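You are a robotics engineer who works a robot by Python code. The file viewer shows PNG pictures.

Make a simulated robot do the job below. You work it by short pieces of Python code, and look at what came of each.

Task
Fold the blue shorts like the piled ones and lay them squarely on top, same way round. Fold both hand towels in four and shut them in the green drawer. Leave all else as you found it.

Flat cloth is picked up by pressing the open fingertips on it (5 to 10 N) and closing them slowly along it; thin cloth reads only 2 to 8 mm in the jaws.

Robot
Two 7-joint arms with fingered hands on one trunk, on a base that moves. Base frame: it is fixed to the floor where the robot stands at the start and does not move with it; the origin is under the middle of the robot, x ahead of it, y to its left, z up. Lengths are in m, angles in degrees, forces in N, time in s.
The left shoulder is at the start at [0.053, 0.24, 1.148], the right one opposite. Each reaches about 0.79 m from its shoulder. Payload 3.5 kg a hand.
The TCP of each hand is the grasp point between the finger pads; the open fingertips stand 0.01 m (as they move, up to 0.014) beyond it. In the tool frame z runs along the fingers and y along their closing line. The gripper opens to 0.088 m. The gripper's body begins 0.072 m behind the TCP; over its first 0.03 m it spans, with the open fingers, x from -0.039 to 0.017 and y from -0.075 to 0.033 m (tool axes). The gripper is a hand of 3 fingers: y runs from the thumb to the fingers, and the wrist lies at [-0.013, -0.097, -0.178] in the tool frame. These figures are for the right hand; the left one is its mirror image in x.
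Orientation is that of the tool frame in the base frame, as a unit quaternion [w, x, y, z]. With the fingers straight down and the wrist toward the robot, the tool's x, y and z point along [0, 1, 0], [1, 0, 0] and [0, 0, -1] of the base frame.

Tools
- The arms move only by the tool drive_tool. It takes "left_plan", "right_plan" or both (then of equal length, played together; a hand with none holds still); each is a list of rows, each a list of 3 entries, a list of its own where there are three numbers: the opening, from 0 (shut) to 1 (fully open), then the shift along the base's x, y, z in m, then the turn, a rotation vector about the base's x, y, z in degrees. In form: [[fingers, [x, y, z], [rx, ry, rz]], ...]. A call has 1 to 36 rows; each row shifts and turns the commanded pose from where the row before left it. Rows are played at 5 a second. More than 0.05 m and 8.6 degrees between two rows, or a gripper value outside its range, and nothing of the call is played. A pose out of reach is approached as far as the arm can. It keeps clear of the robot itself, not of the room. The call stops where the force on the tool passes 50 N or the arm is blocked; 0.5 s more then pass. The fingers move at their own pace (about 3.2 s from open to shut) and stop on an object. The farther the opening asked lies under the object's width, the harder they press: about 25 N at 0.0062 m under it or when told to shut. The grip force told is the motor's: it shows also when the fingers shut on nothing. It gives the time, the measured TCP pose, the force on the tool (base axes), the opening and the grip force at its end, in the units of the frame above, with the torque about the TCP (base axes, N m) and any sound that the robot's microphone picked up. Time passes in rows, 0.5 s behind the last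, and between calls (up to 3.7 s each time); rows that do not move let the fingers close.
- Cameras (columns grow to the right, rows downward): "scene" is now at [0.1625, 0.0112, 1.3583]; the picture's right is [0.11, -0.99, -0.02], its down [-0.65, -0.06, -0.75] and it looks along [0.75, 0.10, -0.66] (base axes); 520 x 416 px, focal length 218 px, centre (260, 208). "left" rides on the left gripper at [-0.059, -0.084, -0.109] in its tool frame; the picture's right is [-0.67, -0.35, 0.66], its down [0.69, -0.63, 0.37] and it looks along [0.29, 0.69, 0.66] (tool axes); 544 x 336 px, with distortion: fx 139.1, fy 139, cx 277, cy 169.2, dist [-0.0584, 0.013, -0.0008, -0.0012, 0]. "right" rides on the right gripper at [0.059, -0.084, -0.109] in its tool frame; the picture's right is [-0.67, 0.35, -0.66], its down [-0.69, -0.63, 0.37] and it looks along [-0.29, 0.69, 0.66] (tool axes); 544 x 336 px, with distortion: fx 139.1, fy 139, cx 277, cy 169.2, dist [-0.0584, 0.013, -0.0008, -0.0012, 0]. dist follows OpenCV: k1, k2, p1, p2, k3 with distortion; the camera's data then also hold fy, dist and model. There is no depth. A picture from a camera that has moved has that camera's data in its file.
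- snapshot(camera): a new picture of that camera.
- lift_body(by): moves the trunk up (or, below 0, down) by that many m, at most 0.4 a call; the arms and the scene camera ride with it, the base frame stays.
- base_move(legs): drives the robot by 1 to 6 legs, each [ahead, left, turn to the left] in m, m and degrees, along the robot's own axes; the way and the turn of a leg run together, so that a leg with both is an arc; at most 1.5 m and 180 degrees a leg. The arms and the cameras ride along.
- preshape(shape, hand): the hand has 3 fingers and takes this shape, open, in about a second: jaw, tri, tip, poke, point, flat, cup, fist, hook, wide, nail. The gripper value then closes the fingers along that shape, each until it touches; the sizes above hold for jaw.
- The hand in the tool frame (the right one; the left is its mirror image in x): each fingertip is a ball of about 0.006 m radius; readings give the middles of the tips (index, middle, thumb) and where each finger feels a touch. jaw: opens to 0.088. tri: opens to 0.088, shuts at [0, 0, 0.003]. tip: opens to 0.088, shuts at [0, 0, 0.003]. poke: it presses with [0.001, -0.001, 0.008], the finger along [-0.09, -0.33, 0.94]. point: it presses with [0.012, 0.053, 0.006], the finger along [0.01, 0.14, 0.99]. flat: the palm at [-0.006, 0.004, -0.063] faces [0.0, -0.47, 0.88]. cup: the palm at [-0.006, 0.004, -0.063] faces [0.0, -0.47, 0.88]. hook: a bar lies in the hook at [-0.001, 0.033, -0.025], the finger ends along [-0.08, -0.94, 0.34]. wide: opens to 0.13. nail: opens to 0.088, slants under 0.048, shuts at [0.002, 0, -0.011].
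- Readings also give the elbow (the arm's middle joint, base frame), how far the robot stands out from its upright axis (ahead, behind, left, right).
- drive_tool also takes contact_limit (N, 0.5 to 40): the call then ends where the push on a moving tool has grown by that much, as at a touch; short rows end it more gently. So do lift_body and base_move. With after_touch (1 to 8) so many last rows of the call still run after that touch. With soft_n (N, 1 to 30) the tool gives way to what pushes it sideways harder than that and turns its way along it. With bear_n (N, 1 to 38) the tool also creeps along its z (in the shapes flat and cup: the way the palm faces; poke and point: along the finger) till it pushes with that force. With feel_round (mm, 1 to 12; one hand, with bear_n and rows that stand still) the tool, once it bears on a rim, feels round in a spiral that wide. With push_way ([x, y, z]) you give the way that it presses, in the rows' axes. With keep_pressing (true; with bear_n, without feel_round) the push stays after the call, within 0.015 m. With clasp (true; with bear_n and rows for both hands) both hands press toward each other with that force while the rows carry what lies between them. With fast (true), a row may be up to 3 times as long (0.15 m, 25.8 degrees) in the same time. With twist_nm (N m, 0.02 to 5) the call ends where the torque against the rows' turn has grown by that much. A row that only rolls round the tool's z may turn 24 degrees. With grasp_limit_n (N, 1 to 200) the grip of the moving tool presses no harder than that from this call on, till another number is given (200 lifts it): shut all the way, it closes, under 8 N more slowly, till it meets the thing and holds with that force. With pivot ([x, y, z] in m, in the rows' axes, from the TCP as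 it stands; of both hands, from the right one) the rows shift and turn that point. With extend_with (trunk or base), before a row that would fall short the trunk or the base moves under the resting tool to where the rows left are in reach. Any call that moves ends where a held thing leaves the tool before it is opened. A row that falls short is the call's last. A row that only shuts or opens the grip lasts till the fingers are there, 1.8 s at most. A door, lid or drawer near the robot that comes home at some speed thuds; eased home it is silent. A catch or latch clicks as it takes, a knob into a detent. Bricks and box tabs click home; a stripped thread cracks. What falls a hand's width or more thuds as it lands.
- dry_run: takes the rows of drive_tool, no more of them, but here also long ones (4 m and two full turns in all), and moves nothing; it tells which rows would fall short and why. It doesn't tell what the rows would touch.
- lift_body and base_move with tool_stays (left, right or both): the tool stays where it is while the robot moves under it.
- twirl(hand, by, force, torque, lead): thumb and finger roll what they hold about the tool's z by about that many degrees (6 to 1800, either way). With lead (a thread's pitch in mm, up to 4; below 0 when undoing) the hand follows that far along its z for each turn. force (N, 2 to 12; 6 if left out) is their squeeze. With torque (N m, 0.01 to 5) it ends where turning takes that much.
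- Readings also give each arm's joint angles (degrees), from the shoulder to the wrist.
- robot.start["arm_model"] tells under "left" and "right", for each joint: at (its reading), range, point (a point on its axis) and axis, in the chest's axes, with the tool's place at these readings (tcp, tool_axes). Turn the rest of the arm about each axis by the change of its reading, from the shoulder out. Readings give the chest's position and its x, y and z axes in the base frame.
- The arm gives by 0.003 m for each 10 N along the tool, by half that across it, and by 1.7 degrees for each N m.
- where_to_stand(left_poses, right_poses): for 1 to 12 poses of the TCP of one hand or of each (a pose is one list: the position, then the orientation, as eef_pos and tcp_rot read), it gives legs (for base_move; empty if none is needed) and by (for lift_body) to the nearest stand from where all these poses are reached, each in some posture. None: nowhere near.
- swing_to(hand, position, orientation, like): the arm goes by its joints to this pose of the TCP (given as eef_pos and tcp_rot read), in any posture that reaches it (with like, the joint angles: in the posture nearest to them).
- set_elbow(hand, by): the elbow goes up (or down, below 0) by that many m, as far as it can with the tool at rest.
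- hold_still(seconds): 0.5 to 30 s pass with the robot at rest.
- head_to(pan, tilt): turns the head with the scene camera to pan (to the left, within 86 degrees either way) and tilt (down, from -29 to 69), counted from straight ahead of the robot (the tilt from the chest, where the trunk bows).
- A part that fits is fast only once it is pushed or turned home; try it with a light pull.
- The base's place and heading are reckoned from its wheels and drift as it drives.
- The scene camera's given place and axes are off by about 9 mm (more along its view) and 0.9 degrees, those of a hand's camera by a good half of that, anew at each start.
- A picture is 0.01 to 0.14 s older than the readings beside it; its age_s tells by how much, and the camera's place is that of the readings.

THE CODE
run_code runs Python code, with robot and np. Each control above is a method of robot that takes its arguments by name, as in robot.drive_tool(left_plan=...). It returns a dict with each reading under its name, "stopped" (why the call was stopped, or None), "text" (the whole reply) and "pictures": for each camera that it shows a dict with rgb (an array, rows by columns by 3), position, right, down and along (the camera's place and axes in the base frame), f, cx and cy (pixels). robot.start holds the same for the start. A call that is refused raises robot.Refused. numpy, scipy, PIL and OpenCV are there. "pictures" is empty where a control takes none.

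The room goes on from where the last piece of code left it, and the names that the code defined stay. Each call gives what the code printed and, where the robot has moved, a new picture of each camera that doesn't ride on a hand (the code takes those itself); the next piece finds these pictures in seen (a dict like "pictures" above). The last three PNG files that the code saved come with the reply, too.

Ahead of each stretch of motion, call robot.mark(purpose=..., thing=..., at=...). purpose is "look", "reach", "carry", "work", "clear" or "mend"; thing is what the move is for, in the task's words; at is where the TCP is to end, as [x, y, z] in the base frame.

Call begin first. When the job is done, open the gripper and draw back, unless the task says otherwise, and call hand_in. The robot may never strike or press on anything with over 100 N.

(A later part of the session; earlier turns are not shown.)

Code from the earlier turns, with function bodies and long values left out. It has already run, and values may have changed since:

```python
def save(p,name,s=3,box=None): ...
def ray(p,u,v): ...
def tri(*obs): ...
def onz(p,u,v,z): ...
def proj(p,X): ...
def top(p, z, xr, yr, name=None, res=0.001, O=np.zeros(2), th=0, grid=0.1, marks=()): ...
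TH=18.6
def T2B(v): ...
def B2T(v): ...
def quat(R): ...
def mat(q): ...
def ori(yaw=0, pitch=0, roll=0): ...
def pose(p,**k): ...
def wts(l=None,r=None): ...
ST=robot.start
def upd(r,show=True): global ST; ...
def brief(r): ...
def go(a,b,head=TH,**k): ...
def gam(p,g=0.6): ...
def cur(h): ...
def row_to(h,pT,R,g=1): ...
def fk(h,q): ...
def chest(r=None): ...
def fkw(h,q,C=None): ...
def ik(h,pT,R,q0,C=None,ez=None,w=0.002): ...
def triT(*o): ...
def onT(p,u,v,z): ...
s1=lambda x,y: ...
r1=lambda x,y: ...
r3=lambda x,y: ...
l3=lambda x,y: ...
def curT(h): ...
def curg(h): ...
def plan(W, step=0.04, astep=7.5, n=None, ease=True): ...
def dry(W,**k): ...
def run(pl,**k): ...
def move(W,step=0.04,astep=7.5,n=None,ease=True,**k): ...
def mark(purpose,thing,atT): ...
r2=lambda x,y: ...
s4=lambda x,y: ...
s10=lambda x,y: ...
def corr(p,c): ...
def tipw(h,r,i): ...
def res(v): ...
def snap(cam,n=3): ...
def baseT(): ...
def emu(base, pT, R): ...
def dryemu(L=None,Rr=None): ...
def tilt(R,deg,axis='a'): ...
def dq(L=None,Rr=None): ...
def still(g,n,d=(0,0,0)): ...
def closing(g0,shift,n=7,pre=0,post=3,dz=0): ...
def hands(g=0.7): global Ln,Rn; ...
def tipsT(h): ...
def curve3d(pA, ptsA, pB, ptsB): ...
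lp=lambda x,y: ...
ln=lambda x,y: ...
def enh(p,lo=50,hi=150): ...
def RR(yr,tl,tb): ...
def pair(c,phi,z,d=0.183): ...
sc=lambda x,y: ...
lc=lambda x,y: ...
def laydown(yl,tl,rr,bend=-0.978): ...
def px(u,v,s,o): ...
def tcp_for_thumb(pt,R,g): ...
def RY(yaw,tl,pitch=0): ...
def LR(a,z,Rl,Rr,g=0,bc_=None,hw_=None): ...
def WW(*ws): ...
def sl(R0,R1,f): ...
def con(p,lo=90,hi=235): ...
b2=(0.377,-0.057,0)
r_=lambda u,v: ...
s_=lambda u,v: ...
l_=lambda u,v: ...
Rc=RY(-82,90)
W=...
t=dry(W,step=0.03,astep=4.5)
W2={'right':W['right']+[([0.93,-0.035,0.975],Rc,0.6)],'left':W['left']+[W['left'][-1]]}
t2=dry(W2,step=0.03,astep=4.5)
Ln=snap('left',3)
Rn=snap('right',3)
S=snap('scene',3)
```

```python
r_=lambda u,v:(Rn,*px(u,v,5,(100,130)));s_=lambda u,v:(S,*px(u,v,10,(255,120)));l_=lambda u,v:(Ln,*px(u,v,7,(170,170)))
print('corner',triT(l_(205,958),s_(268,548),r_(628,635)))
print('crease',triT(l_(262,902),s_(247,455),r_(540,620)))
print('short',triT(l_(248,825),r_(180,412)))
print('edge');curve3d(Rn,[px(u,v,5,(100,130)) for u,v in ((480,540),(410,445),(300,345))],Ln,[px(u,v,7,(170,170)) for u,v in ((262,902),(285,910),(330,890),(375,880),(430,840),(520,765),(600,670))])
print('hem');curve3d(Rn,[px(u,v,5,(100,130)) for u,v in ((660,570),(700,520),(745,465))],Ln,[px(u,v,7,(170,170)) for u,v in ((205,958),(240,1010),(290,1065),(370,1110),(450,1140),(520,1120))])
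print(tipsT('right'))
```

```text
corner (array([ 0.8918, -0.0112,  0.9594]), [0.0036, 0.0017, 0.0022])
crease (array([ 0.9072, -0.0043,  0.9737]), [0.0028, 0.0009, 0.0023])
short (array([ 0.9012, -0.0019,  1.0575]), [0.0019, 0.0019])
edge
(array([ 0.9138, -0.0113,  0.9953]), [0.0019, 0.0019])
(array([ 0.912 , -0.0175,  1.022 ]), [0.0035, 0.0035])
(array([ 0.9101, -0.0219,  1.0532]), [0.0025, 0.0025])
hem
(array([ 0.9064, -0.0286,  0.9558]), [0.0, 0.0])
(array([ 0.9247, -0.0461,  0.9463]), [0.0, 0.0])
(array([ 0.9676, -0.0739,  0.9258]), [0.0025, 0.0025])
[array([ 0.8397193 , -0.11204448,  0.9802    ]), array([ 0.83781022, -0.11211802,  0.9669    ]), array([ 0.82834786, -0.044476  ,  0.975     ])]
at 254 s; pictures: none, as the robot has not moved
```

```python
Rc=RY(-95,90)
W={'right':[([0.865,-0.022,0.976],RY(-90,90),0.68),([0.921,-0.019,0.977],Rc,0.68)]}
t=dry(W,step=0.015)
q,e,ea,pts=ik('right',[0.921,-0.019,0.977],Rc,np.array(ST['right_joint angles']));print(q.round(0),e,pts.round(3))
if t.startswith('every'):
    mark('reach','white hand towel',[0.921,-0.019,0.977]);move(W,step=0.015)
    print(tipsT('right'))
    Ln=snap('left',2);Rn=snap('right',2)
    save(con(Ln,20,200),'l.png',6,(150,170,320,336));save(con(Rn,20,220),'r.png',5,(150,120,380,336))
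```

```text
10 rows: every row is in reach
[ 50. -18. -43.  62.  59. 131. -57.] 1.1610426061377536e-05 [[ 0.427 -0.232  1.148]
 [ 0.443 -0.297  1.153]
 [ 0.491 -0.262  1.085]
 [ 0.61  -0.156  0.944]
 [ 0.663 -0.076  0.932]
 [ 0.752  0.093  0.964]
 [ 0.793  0.056  0.964]]
t 257.0 stopped None
left T [9.5980e-01 9.0000e-04 1.3003e+00] F [ 0.1  1.3 -1.6] open 0.0037 grip 24.9 elb [0.717 0.044 1.124] q [91.3, -7.3, -7.3, 82.8, 16.2, -158.4, 173.5]
right T [ 0.9208 -0.0192  0.9769] F [-3.8  0.4 -0.2] open 0.0612 grip 0.0 elb [ 0.656 -0.179  0.974] q [61.4, -9.4, -60.7, 63.7, 59.7, 160.2, -73.9]
   right joints allow a turn about the tool's z of : [40.0, -210.0]
[array([ 0.92170526, -0.05501339,  0.98228454]), array([ 0.92023073, -0.05530821,  0.96787938]), array([0.92696187, 0.01679562, 0.97684262])]
at 257 s; pictures: scene, l.png, r.png
```

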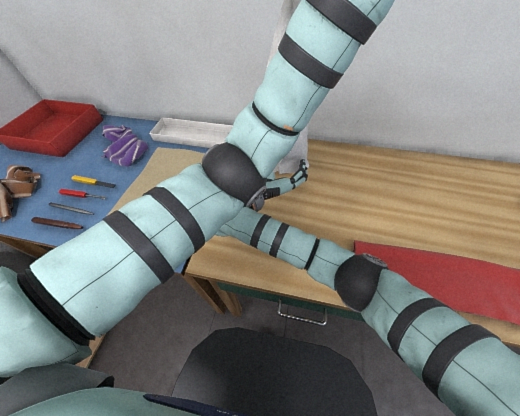

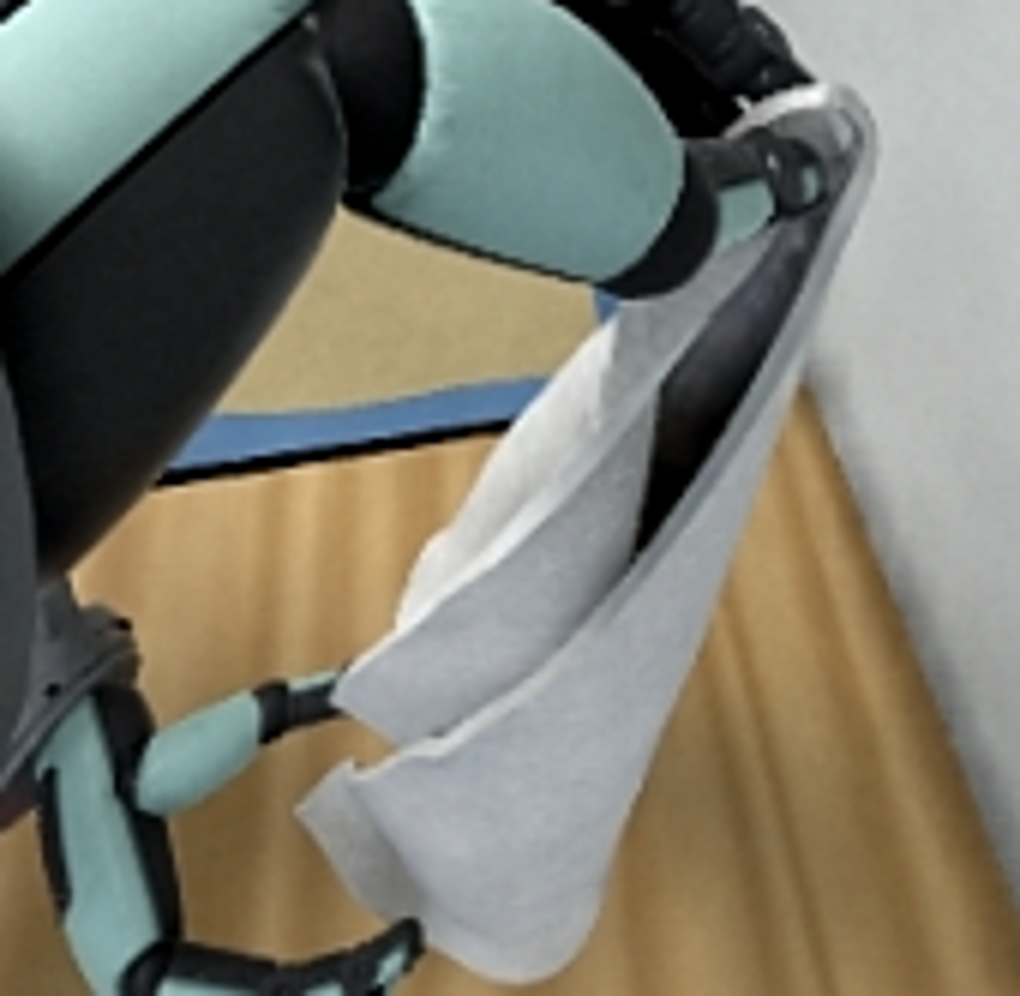

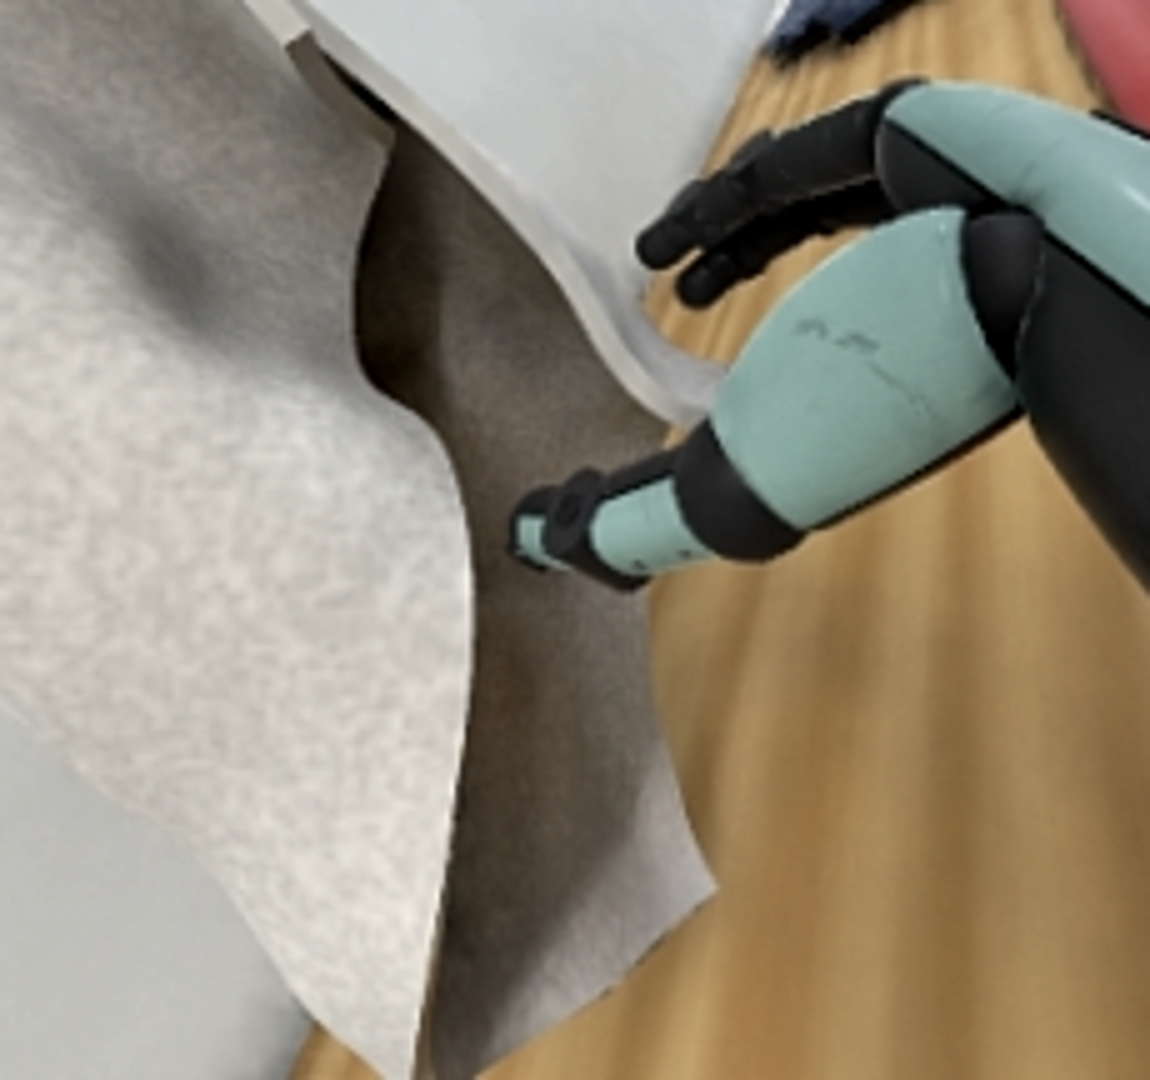

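```python
run({'right_plan':closing(0.68,[0.003,-0.005,0],n=10,post=3)})
Ln=snap('left',2);Rn=snap('right',2)
save(con(Ln,20,200),'l.png',5,(150,170,320,336));save(con(Rn,20,220),'r.png',4,(150,120,380,336))
print(np.linalg.norm(curT('left')-curT('right')))
W={'left':[([0.935,0.02,1.29],RY(62,-65),0),([0.90,0.06,1.25],RY(32,-63),0),([0.875,0.09,1.19],RY(10,-60,5),0),([0.86,0.105,1.14],RY(0,-60,10),0)],
   'right':[([0.91,-0.10,1.00],RY(-65,84),0),([0.89,-0.17,1.04],RY(-35,68),0),([0.87,-0.21,1.095],RY(-12,48,5),0),([0.86,-0.22,1.14],RY(0,30,10),0)]}
for l,r in zip(W['left'],W['right']): print(np.linalg.norm(np.array(l[0])-r[0]).round(3))
t=dry(W,step=0.025,astep=6.5)
```

```text
t 261.5 stopped None
left T [9.5990e-01 9.0000e-04 1.3002e+00] F [ 0.1  1.5 -1.5] open 0.0037 grip 25.1 elb [0.717 0.044 1.124] q [91.3, -7.3, -7.3, 82.8, 16.2, -158.4, 173.5]
right T [ 0.9237 -0.0241  0.9767] F [-3.6  1.  -0.6] open 0.0078 grip 25.2 elb [ 0.658 -0.183  0.974] q [61.4, -8.4, -60.8, 64.5, 60.4, 160.0, -73.7]
   left_mean force : [-0.23, 1.33, -1.53]
   right_mean force : [-3.69, -0.24, -0.53]
   right joints allow a turn about the tool's z of : [40.0, -210.0]
0.3264785597860907
0.315
0.312
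0.315
0.325
20 rows: right hand would fall short: row 12, 15, 16, 17, 18, 19, 20 (row 12: joint 5 at its end (1 is at the shoulder); short by 0.004 m and 2.0 degrees; another posture of the arm reaches the last pose; with extend_with the robot looks for a place from which the rows are in reach)
at 262 s; pictures: scene, l.png, r.png
```

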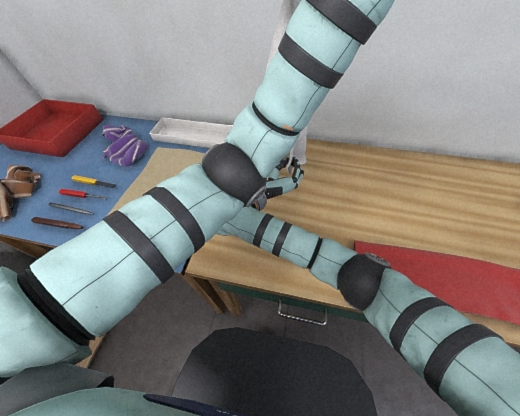

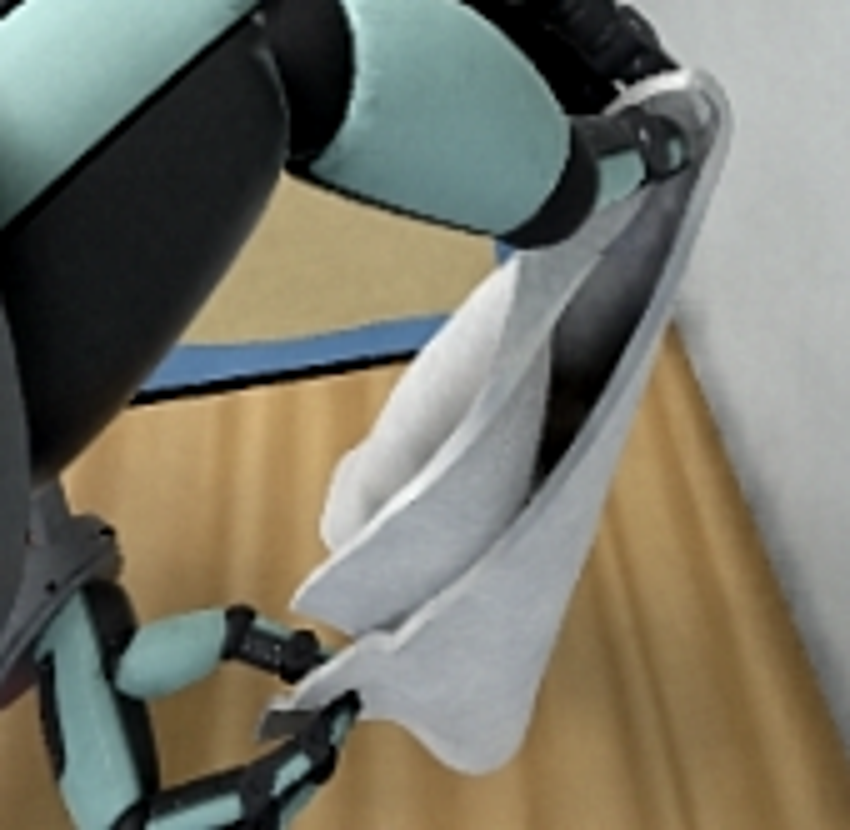

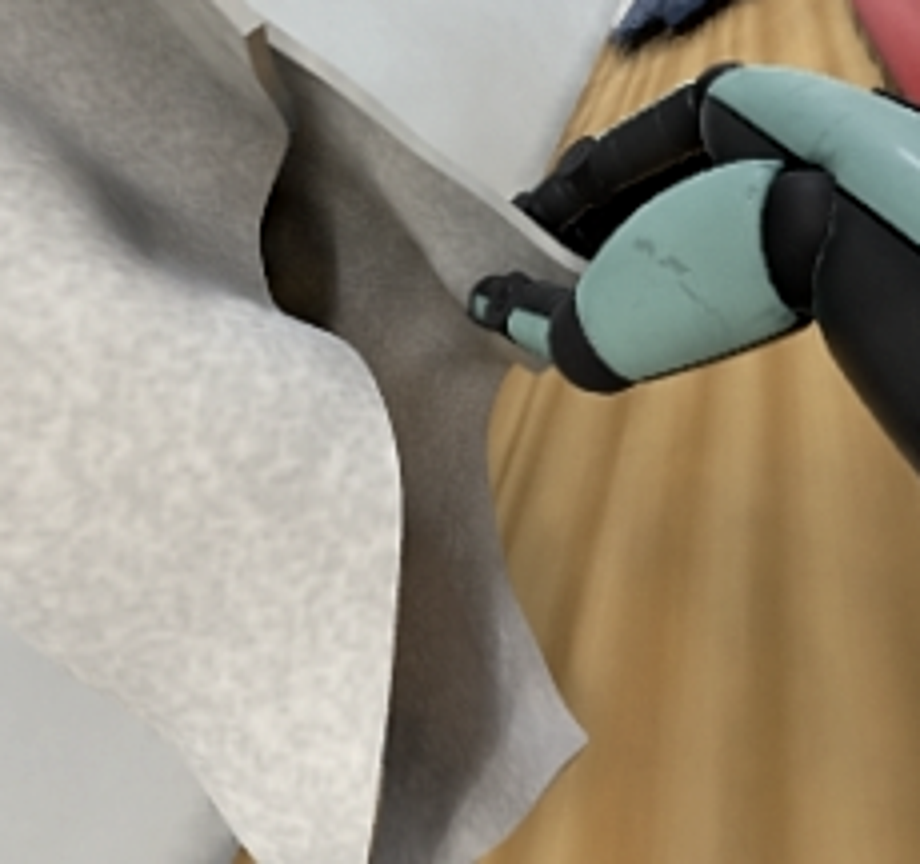

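```python
cands={}
Lw=[([0.93,0.0,1.28],RY(62,-65),0),([0.885,0.0,1.22],RY(32,-63),0),([0.87,0.05,1.18],RY(10,-60,5),0),([0.86,0.10,1.14],RY(0,-60,10),0)]
for nm,Rw_ in {
 'a':[([0.87,-0.12,1.0],RY(-60,84),0),([0.83,-0.22,1.01],RY(-25,72),0),([0.84,-0.235,1.06],RY(-2,55,8),0),([0.86,-0.225,1.14],RY(0,30,10),0)],
 'b':[([0.87,-0.12,1.0],RY(-60,75),0),([0.83,-0.22,1.01],RY(-25,55),0),([0.84,-0.235,1.06],RY(-5,40,8),0),([0.86,-0.225,1.14],RY(0,30,10),0)],
 'c':[([0.87,-0.12,1.0],RY(-60,90),0),([0.83,-0.22,1.01],RY(-20,90),0),([0.84,-0.235,1.06],RY(0,65,8),0),([0.86,-0.225,1.14],RY(0,30,10),0)],
 'd':[([0.88,-0.12,1.01],RY(-62,70),0),([0.86,-0.21,1.03],RY(-35,50),0),([0.855,-0.235,1.08],RY(-12,35,8),0),([0.86,-0.225,1.14],RY(0,30,10),0)]}.items():
    W={'left':Lw,'right':Rw_};cands[nm]=W
    print(nm,[np.linalg.norm(np.array(l[0])-r[0]).round(3) for l,r in zip(W['left'],W['right'])]);t=dry(W,step=0.025,astep=6.5)
```

```text
a [np.float64(0.31), np.float64(0.309), np.float64(0.311), np.float64(0.325)]
21 rows: right hand would fall short: row 18, 19, 20, 21 (row 18: joint 3, 5 at its end (1 is at the shoulder); short by 0.019 m and 6.0 degrees; another posture of the arm reaches the last pose; with extend_with the robot looks for a place from which the rows are in reach)
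b [np.float64(0.31), np.float64(0.309), np.float64(0.311), np.float64(0.325)]
21 rows: right hand would fall short: row 12, 16, 17 (row 12: joint 4, 5 at its end (1 is at the shoulder); short by 0.006 m and 2.0 degrees; another posture of the arm reaches the last pose; with extend_with the robot looks for a place from which the rows are in reach)
c [np.float64(0.31), np.float64(0.309), np.float64(0.311), np.float64(0.325)]
24 rows: right hand would fall short: row 20, 21, 22, 23, 24 (row 20: joint 3, 5 at its end (1 is at the shoulder); short by 0.004 m and 2.0 degrees; another posture of the arm reaches the last pose; with extend_with the robot looks for a place from which the rows are in reach)
d [np.float64(0.3), np.float64(0.284), np.float64(0.302), np.float64(0.325)]
20 rows: right hand would fall short: row 18, 19, 20 (row 18: joint 5, 7 at its end (1 is at the shoulder); short by 0.013 m and 3.0 degrees; another posture of the arm reaches the last pose; with extend_with the robot looks for a place from which the rows are in reach)
at 263 s; pictures: scene
```

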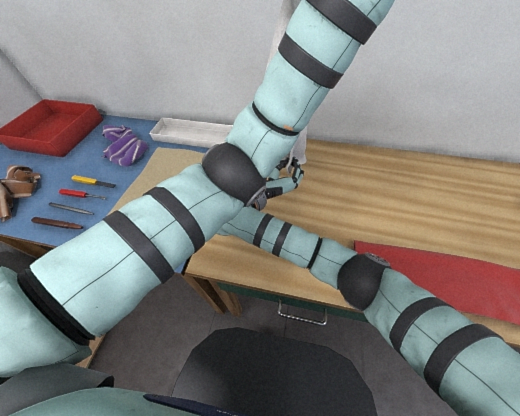

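```python
q0=np.array(ST['right_joint angles']);q1=np.array([56.6,61.4,-11.6,128,96.5,-103.5,107.1])
Ps=[];Rs=[]
for f in np.linspace(0,1,9):
    p,R,pts=fkw('right',q0+(q1-q0)*f,None);Ps.append(B2T(p));Rs.append(R)
    z=B2T(R[:,2]);y=B2T(R[:,1]);print(f,B2T(p).round(3),'z',z.round(2),'y',y.round(2),'elb',B2T(pts[3]).round(2))
```

```text
0.0 [ 0.921 -0.024  0.979] z [ 1.   -0.09  0.  ] y [-0.09 -1.    0.  ] elb [ 0.66 -0.18  0.97]
0.125 [ 0.958 -0.051  1.08 ] z [0.93 0.06 0.36] y [ 0.01 -0.99  0.12] elb [ 0.68 -0.23  0.97]
0.25 [ 0.972 -0.053  1.167] z [0.74 0.35 0.58] y [ 0.21 -0.93  0.3 ] elb [ 0.69 -0.27  0.98]
0.375 [ 0.963 -0.043  1.227] z [0.47 0.67 0.58] y [ 0.42 -0.75  0.52] elb [ 0.7  -0.32  0.99]
0.5 [ 0.937 -0.032  1.251] z [0.2  0.9  0.38] y [ 0.6  -0.42  0.68] elb [ 0.7  -0.37  1.  ]
0.625 [ 0.905 -0.034  1.239] z [-0.    1.    0.05] y [ 0.73 -0.03  0.68] elb [ 0.69 -0.41  1.02]
0.75 [ 0.878 -0.062  1.201] z [-0.08  0.95 -0.31] y [0.85 0.23 0.48] elb [ 0.68 -0.45  1.04]
0.875 [ 0.864 -0.126  1.159] z [-0.01  0.78 -0.63] y [0.95 0.21 0.23] elb [ 0.66 -0.49  1.07]
1.0 [ 0.857 -0.225  1.142] z [ 0.17  0.49 -0.85] y [ 0.98 -0.08  0.15] elb [ 0.64 -0.52  1.1 ]
at 263 s; pictures: none, as the robot has not moved
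```

```python
Rend=RY(0,30,10);Rst=cur('right')[1]
Lw=[([0.93,0.02,1.29],RY(62,-65),0),([0.895,0.05,1.24],RY(32,-63),0),([0.87,0.08,1.18],RY(10,-60,5),0),([0.86,0.10,1.14],RY(0,-60,10),0)]
Pr=[[0.91,-0.11,1.03],[0.88,-0.19,1.07],[0.865,-0.215,1.11],[0.86,-0.225,1.14]]
for k in (1,0.7,0.45,0.2):
    Rr_=[sl(sl(Rst,Rend,f),Rs[int(f*8)],k) for f in (0.25,0.5,0.75)]+[Rend]
    W={'left':Lw,'right':[(p,R,0) for p,R in zip(Pr,Rr_)]};cands[k]=W
    print(k,[np.linalg.norm(np.array(l[0])-r[0]).round(3) for l,r in zip(W['left'],W['right'])]);t=dry(W,step=0.025,astep=6.5)
```

```text
1 [np.float64(0.291), np.float64(0.294), np.float64(0.303), np.float64(0.325)]
34 rows: every row is in reach
0.7 [np.float64(0.291), np.float64(0.294), np.float64(0.303), np.float64(0.325)]
27 rows: right hand would fall short: row 24, 25, 26 (row 24: joint 3, 5 at its end (1 is at the shoulder); short by 0.004 m and 4.0 degrees; another posture of the arm reaches the last pose; with extend_with the robot looks for a place from which the rows are in reach)
0.45 [np.float64(0.291), np.float64(0.294), np.float64(0.303), np.float64(0.325)]
22 rows: right hand would fall short: row 19, 20, 21, 22 (row 19: joint 3, 5 at its end (1 is at the shoulder); short by 0.006 m and 4.0 degrees; another posture of the arm reaches the last pose; with extend_with the robot looks for a place from which the rows are in reach)
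0.2 [np.float64(0.291), np.float64(0.294), np.float64(0.303), np.float64(0.325)]
20 rows: right hand would fall short: row 16, 17, 18, 19, 20 (row 16: joint 3, 5 at its end (1 is at the shoulder); short by 0.005 m and 3.0 degrees; another posture of the arm reaches the last pose; with extend_with the robot looks for a place from which the rows are in reach)
at 263 s; pictures: scene
```

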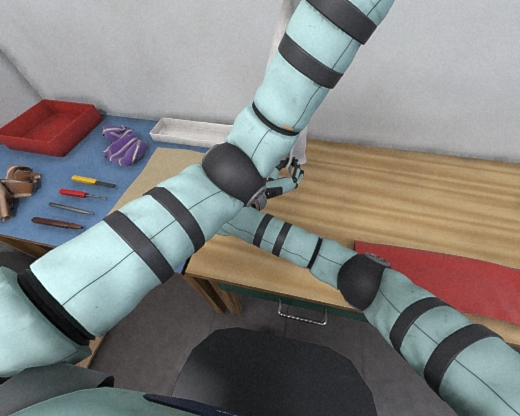

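```python
Pr=[[0.93,-0.12,1.12],[0.895,-0.19,1.17],[0.87,-0.215,1.16],[0.86,-0.225,1.14]]
Lw=[([0.935,0.05,1.29],RY(62,-65),0),([0.90,0.085,1.24],RY(32,-63),0),([0.87,0.095,1.18],RY(10,-60,5),0),([0.86,0.10,1.14],RY(0,-60,10),0)]
for k in (0.85,1):
    Rr_=[sl(sl(Rst,Rend,f),Rs[int(f*8)],k) for f in (0.25,0.5,0.75)]+[Rend]
    W={'left':Lw,'right':[(p,R,0) for p,R in zip(Pr,Rr_)]}
    print(k,[np.linalg.norm(np.array(l[0])-r[0]).round(3) for l,r in zip(W['left'],W['right'])]);t=dry(W,step=0.03,astep=7.5)
    if t.startswith('every'): break
for p,R,f in zip(Pr,Rr_,(0.25,0.5,0.75,1)):
    q,e,ea,pts=ik('right',p,R,q0+(q1-q0)*f);print(q.round(0),pts[3:].round(2).tolist())
if t.startswith('every'):
    mark('work','white hand towel',[0.86,-0.225,1.14]);move(W,step=0.03,astep=7.5)
    S=snap('scene',2);save(S,'s.png',2.5);hands(0.9)
```

```text
0.85 [np.float64(0.24), np.float64(0.284), np.float64(0.311), np.float64(0.325)]
27 rows: every row is in reach
[ 46.  18. -48. 101.  72.  94. -38.] [[0.64, -0.34, 0.93], [0.7, -0.26, 0.94], [0.77, -0.09, 1.0], [0.81, -0.11, 1.03]]
[ 33.  49. -27. 117.  85.  28.  18.] [[0.58, -0.5, 0.98], [0.66, -0.45, 0.99], [0.78, -0.3, 1.05], [0.82, -0.28, 1.08]]
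[ 35.  55.  -1. 116. 109. -47.  47.] [[0.58, -0.53, 1.01], [0.66, -0.5, 1.06], [0.78, -0.4, 1.17], [0.81, -0.35, 1.17]]
[  56.   61.  -12.  128.   96. -103.  107.] [[0.64, -0.52, 1.09], [0.69, -0.46, 1.15], [0.73, -0.32, 1.27], [0.77, -0.3, 1.24]]
t 269.1 stopped None
left T [0.8604 0.0993 1.14  ] F [ 2.1 -0.2  0.4] open 0.0035 grip 25.1 elb [0.648 0.225 0.936] q [45.6, 12.9, 21.8, 129.9, 94.6, -128.6, 104.2]
right T [ 0.8601 -0.2253  1.1397] F [-0.2 -0.3  0.5] open 0.0062 grip 25.4 elb [ 0.549 -0.532  1.327] q [141.1, 89.3, -121.1, 129.7, 81.7, -40.9, 107.2]
   left joints allow a turn about the tool's z of : [120.0, -100.0]
   right joints allow a turn about the tool's z of : [100.0, -20.0]
at 270 s; pictures: scene, s.png, h.png
```

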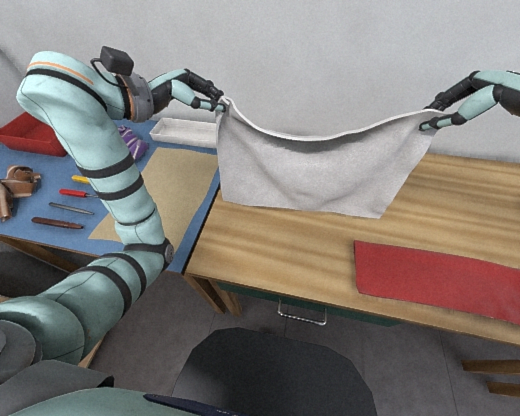

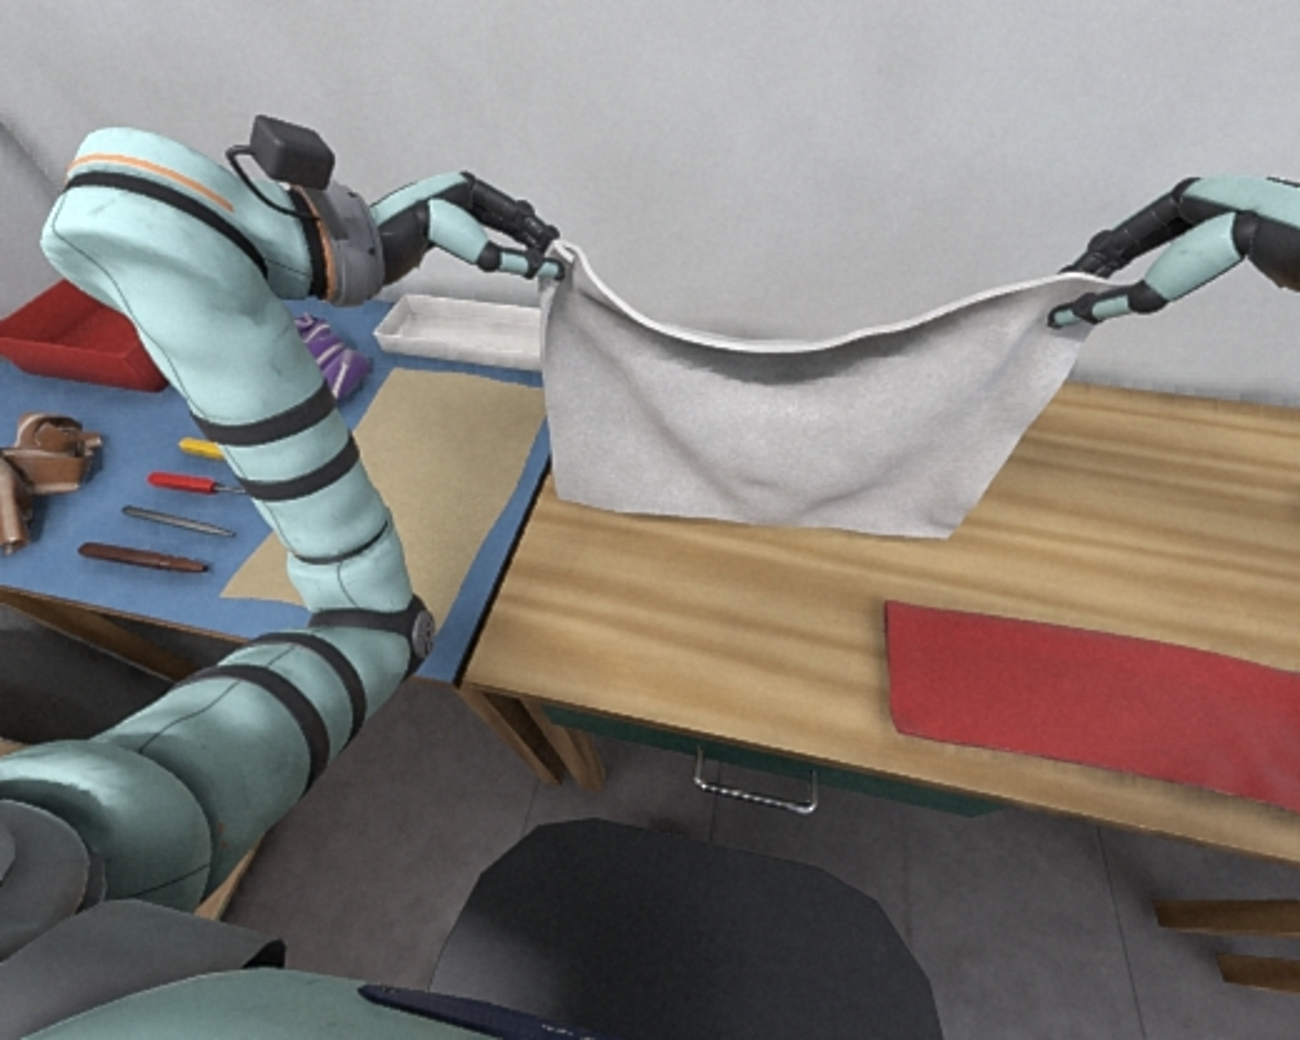

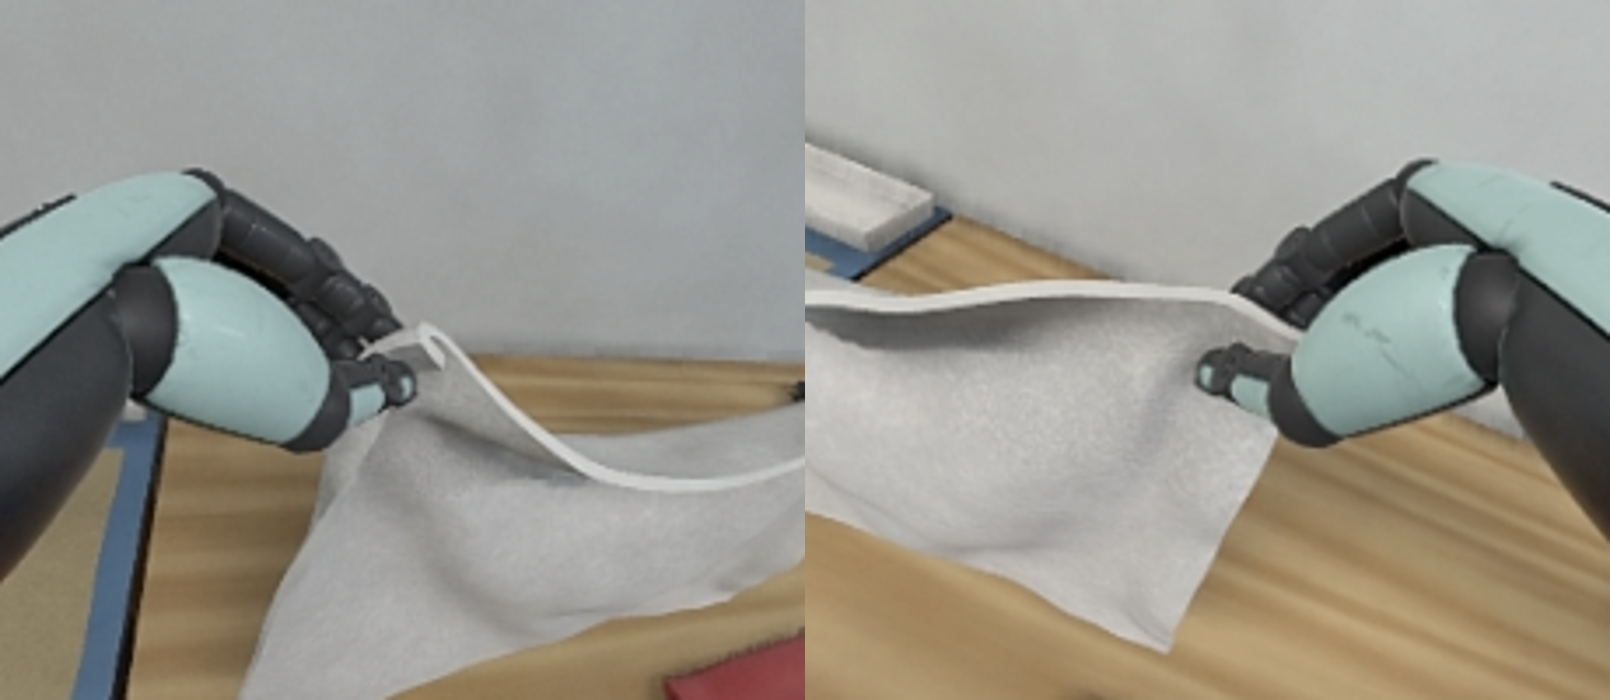

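```python
Ln=snap('left',3);Rn=snap('right',3);S=snap('scene',4)
save(con(Ln,30,210),'l.png',4,(200,150,480,336));save(con(Rn,40,230),'r.png',4,(20,80,340,336));save(con(S,50,240),'s.png',5,(190,80,460,240))
```

```text
at 270 s; pictures: l.png, r.png, s.png
```

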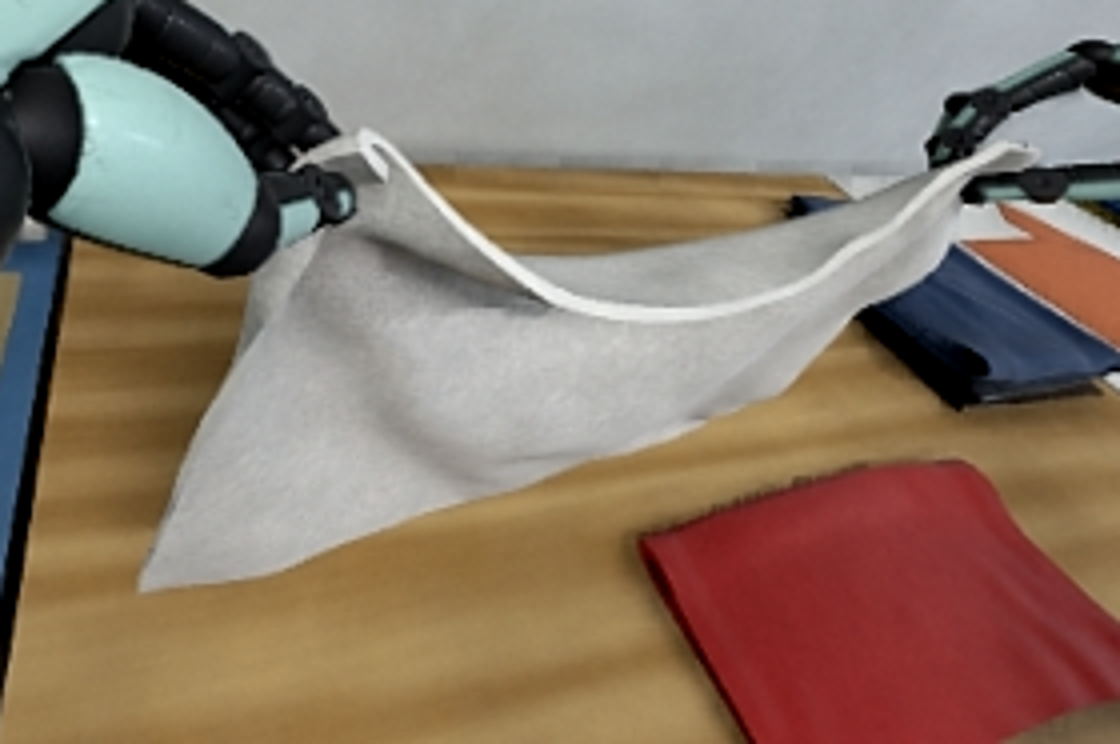

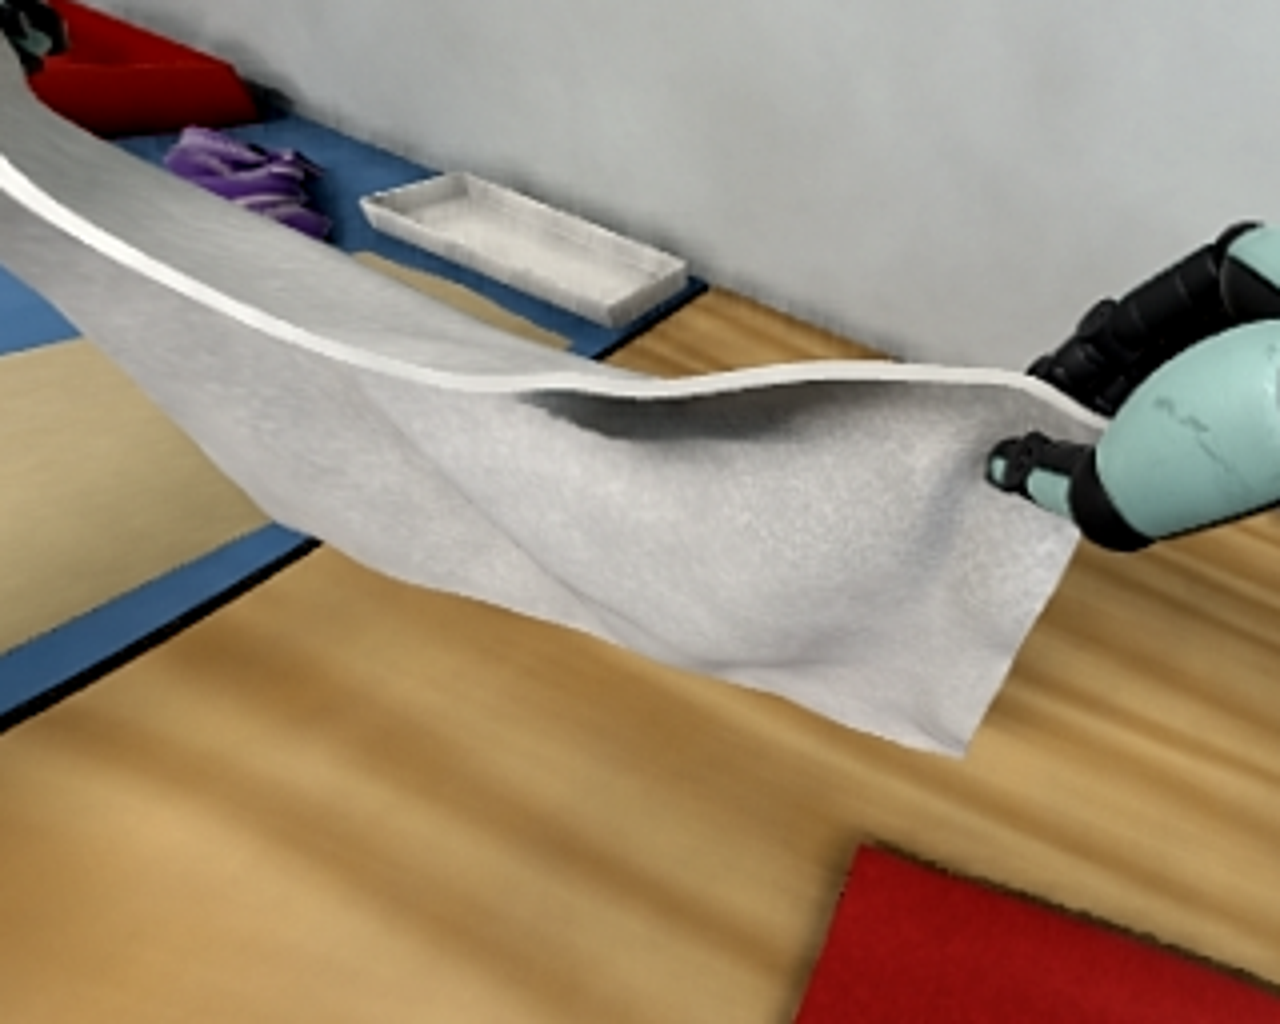

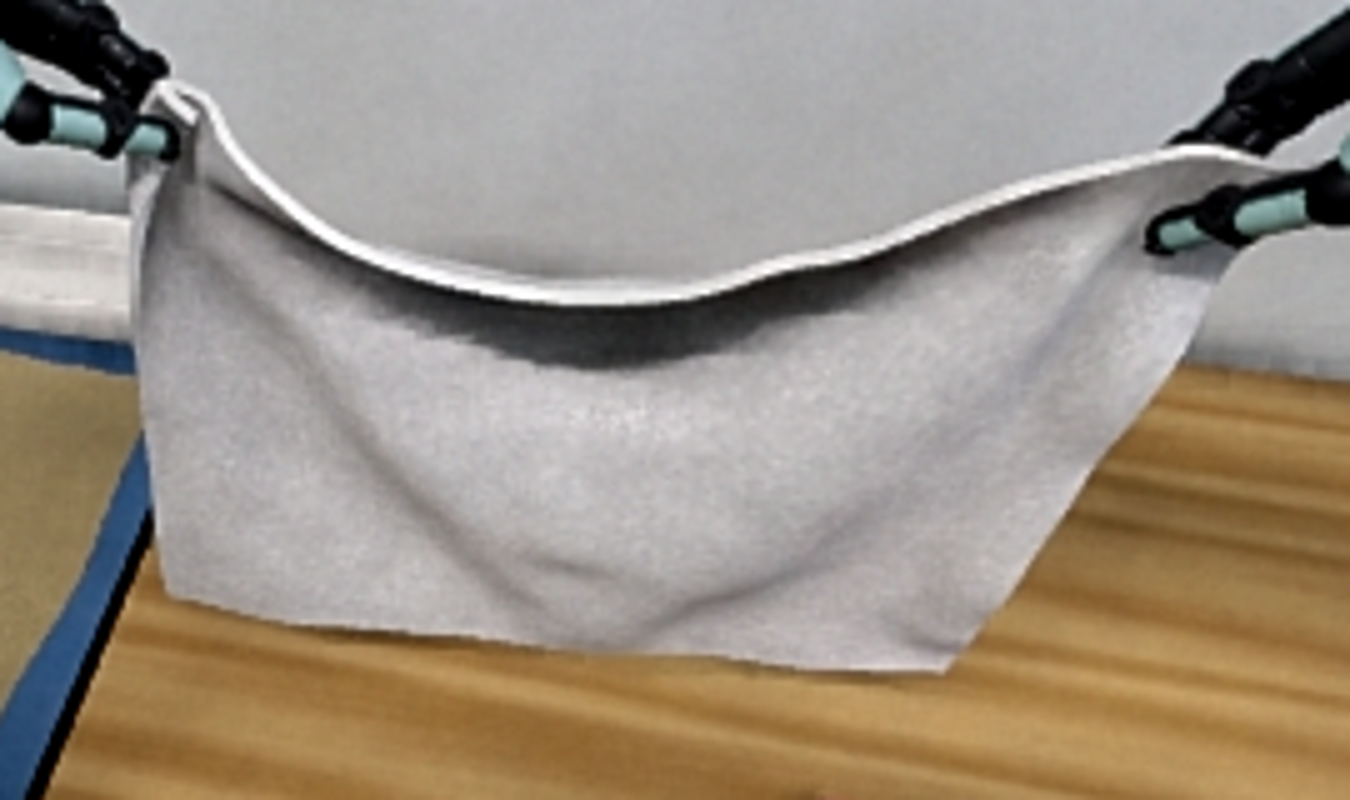

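```python
l_=lambda u,v:(Ln,*px(u,v,4,(200,150)));r_=lambda u,v:(Rn,*px(u,v,4,(20,80)));s_=lambda u,v:(S,*px(u,v,5,(190,80)))
print('BL',triT(l_(140,592),s_(168,595),r_(280,522)))
print('BR',triT(l_(785,392),s_(946,672),r_(963,757)))
print('TR',triT(l_(1038,158),s_(1295,172)))
print('TL tip',triT(l_(385,180),s_(192,122)),'TL fold',triT(l_(365,132),s_(168,82)))
print('top');pts=curve3d(S,[px(u,v,5,(190,80)) for u,v in ((200,100),(270,190),(380,262),(500,295),(620,300),(760,272),(900,228),(1050,180),(1180,150))],Ln,[px(u,v,4,(200,150)) for u,v in ((370,135),(440,205),(510,268),(580,305),(660,315),(760,300),(840,258),(900,218),(950,175),(1000,148),(1030,152))])
P_=np.array([p[0] for p in pts]);print(np.linalg.norm(np.diff(P_,axis=0),axis=1).sum())
```

```text
BL (array([0.8462, 0.1289, 0.8969]), [0.0022, 0.0039, 0.0029])
BR (array([ 0.8458, -0.2493,  0.9501]), [0.019, 0.0248, 0.0067])
TR (array([ 0.8611, -0.251 ,  1.154 ]), [0.0005, 0.0005])
TL tip (array([0.8587, 0.0839, 1.1432]), [0.0001, 0.0001]) TL fold (array([0.8627, 0.0915, 1.1544]), [0.0003, 0.0003])
top
(array([0.8666, 0.0827, 1.1467]), [0.0, 0.0])
(array([0.8114, 0.045 , 1.1509]), [0.0, 0.0])
(array([0.8434, 0.0167, 1.1073]), [0.0006, 0.0006])
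(array([ 0.9106, -0.0227,  1.0479]), [0.0, 0.0])
(array([ 0.8377, -0.0663,  1.1047]), [0.0001, 0.0001])
(array([ 0.8427, -0.109 ,  1.1171]), [0.0002, 0.0002])
(array([ 0.8499, -0.1477,  1.1319]), [0.0001, 0.0001])
(array([ 0.86  , -0.1872,  1.1459]), [0.0001, 0.0001])
(array([ 0.866 , -0.2203,  1.1549]), [0.0001, 0.0001])
0.4928920883435107
at 270 s; pictures: none, as the robot has not moved
```

```python
print('BR',triT(s_(946,672),r_(963,757)))
print('red left end',onT(S,886/2.5,602/2.5,0.807),onT(S,897/2.5,735/2.5,0.802),'table corner',onT(S,468/2.5,682/2.5,0.8),onT(S,540/2.5,500/2.5,0.8))
mark('carry','white hand towel',[0.70,-0.185,1.14])
go(0.22,-0.015)
S=snap('scene',4);save(S,'s.png',2.5)
top(S,0.802,(0.6,1.0),(-0.4,0.3),'t.png',res=0.0006,th=TH,grid=0.05)
```

```text
BR (array([ 0.87  , -0.2612,  0.8843]), [0.002, 0.002])
red left end [ 0.8275 -0.2264  0.807 ] [ 0.6906 -0.2299  0.802 ] table corner [0.6669 0.1882 0.8   ] [0.903  0.1862 0.8   ]
t 272.4 stopped None
left T [0.6998 0.1415 1.1402] F [-0.8 -0.3 -0.7] open 0.0035 grip 24.9 elb [0.487 0.266 0.936] q [45.6, 12.9, 21.8, 129.8, 94.5, -128.5, 104.1]
right T [ 0.6999 -0.1831  1.1402] F [ 0.9 -0.3 -1. ] open 0.0062 grip 25.1 elb [ 0.39  -0.49   1.327] q [141.0, 89.3, -121.1, 129.6, 81.7, -40.8, 107.2]
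base [ 0.218 -0.019] 19.1 [0.52, 0.26, 0.36, 0.55]
at 272 s; pictures: scene, s.png, t.png
```

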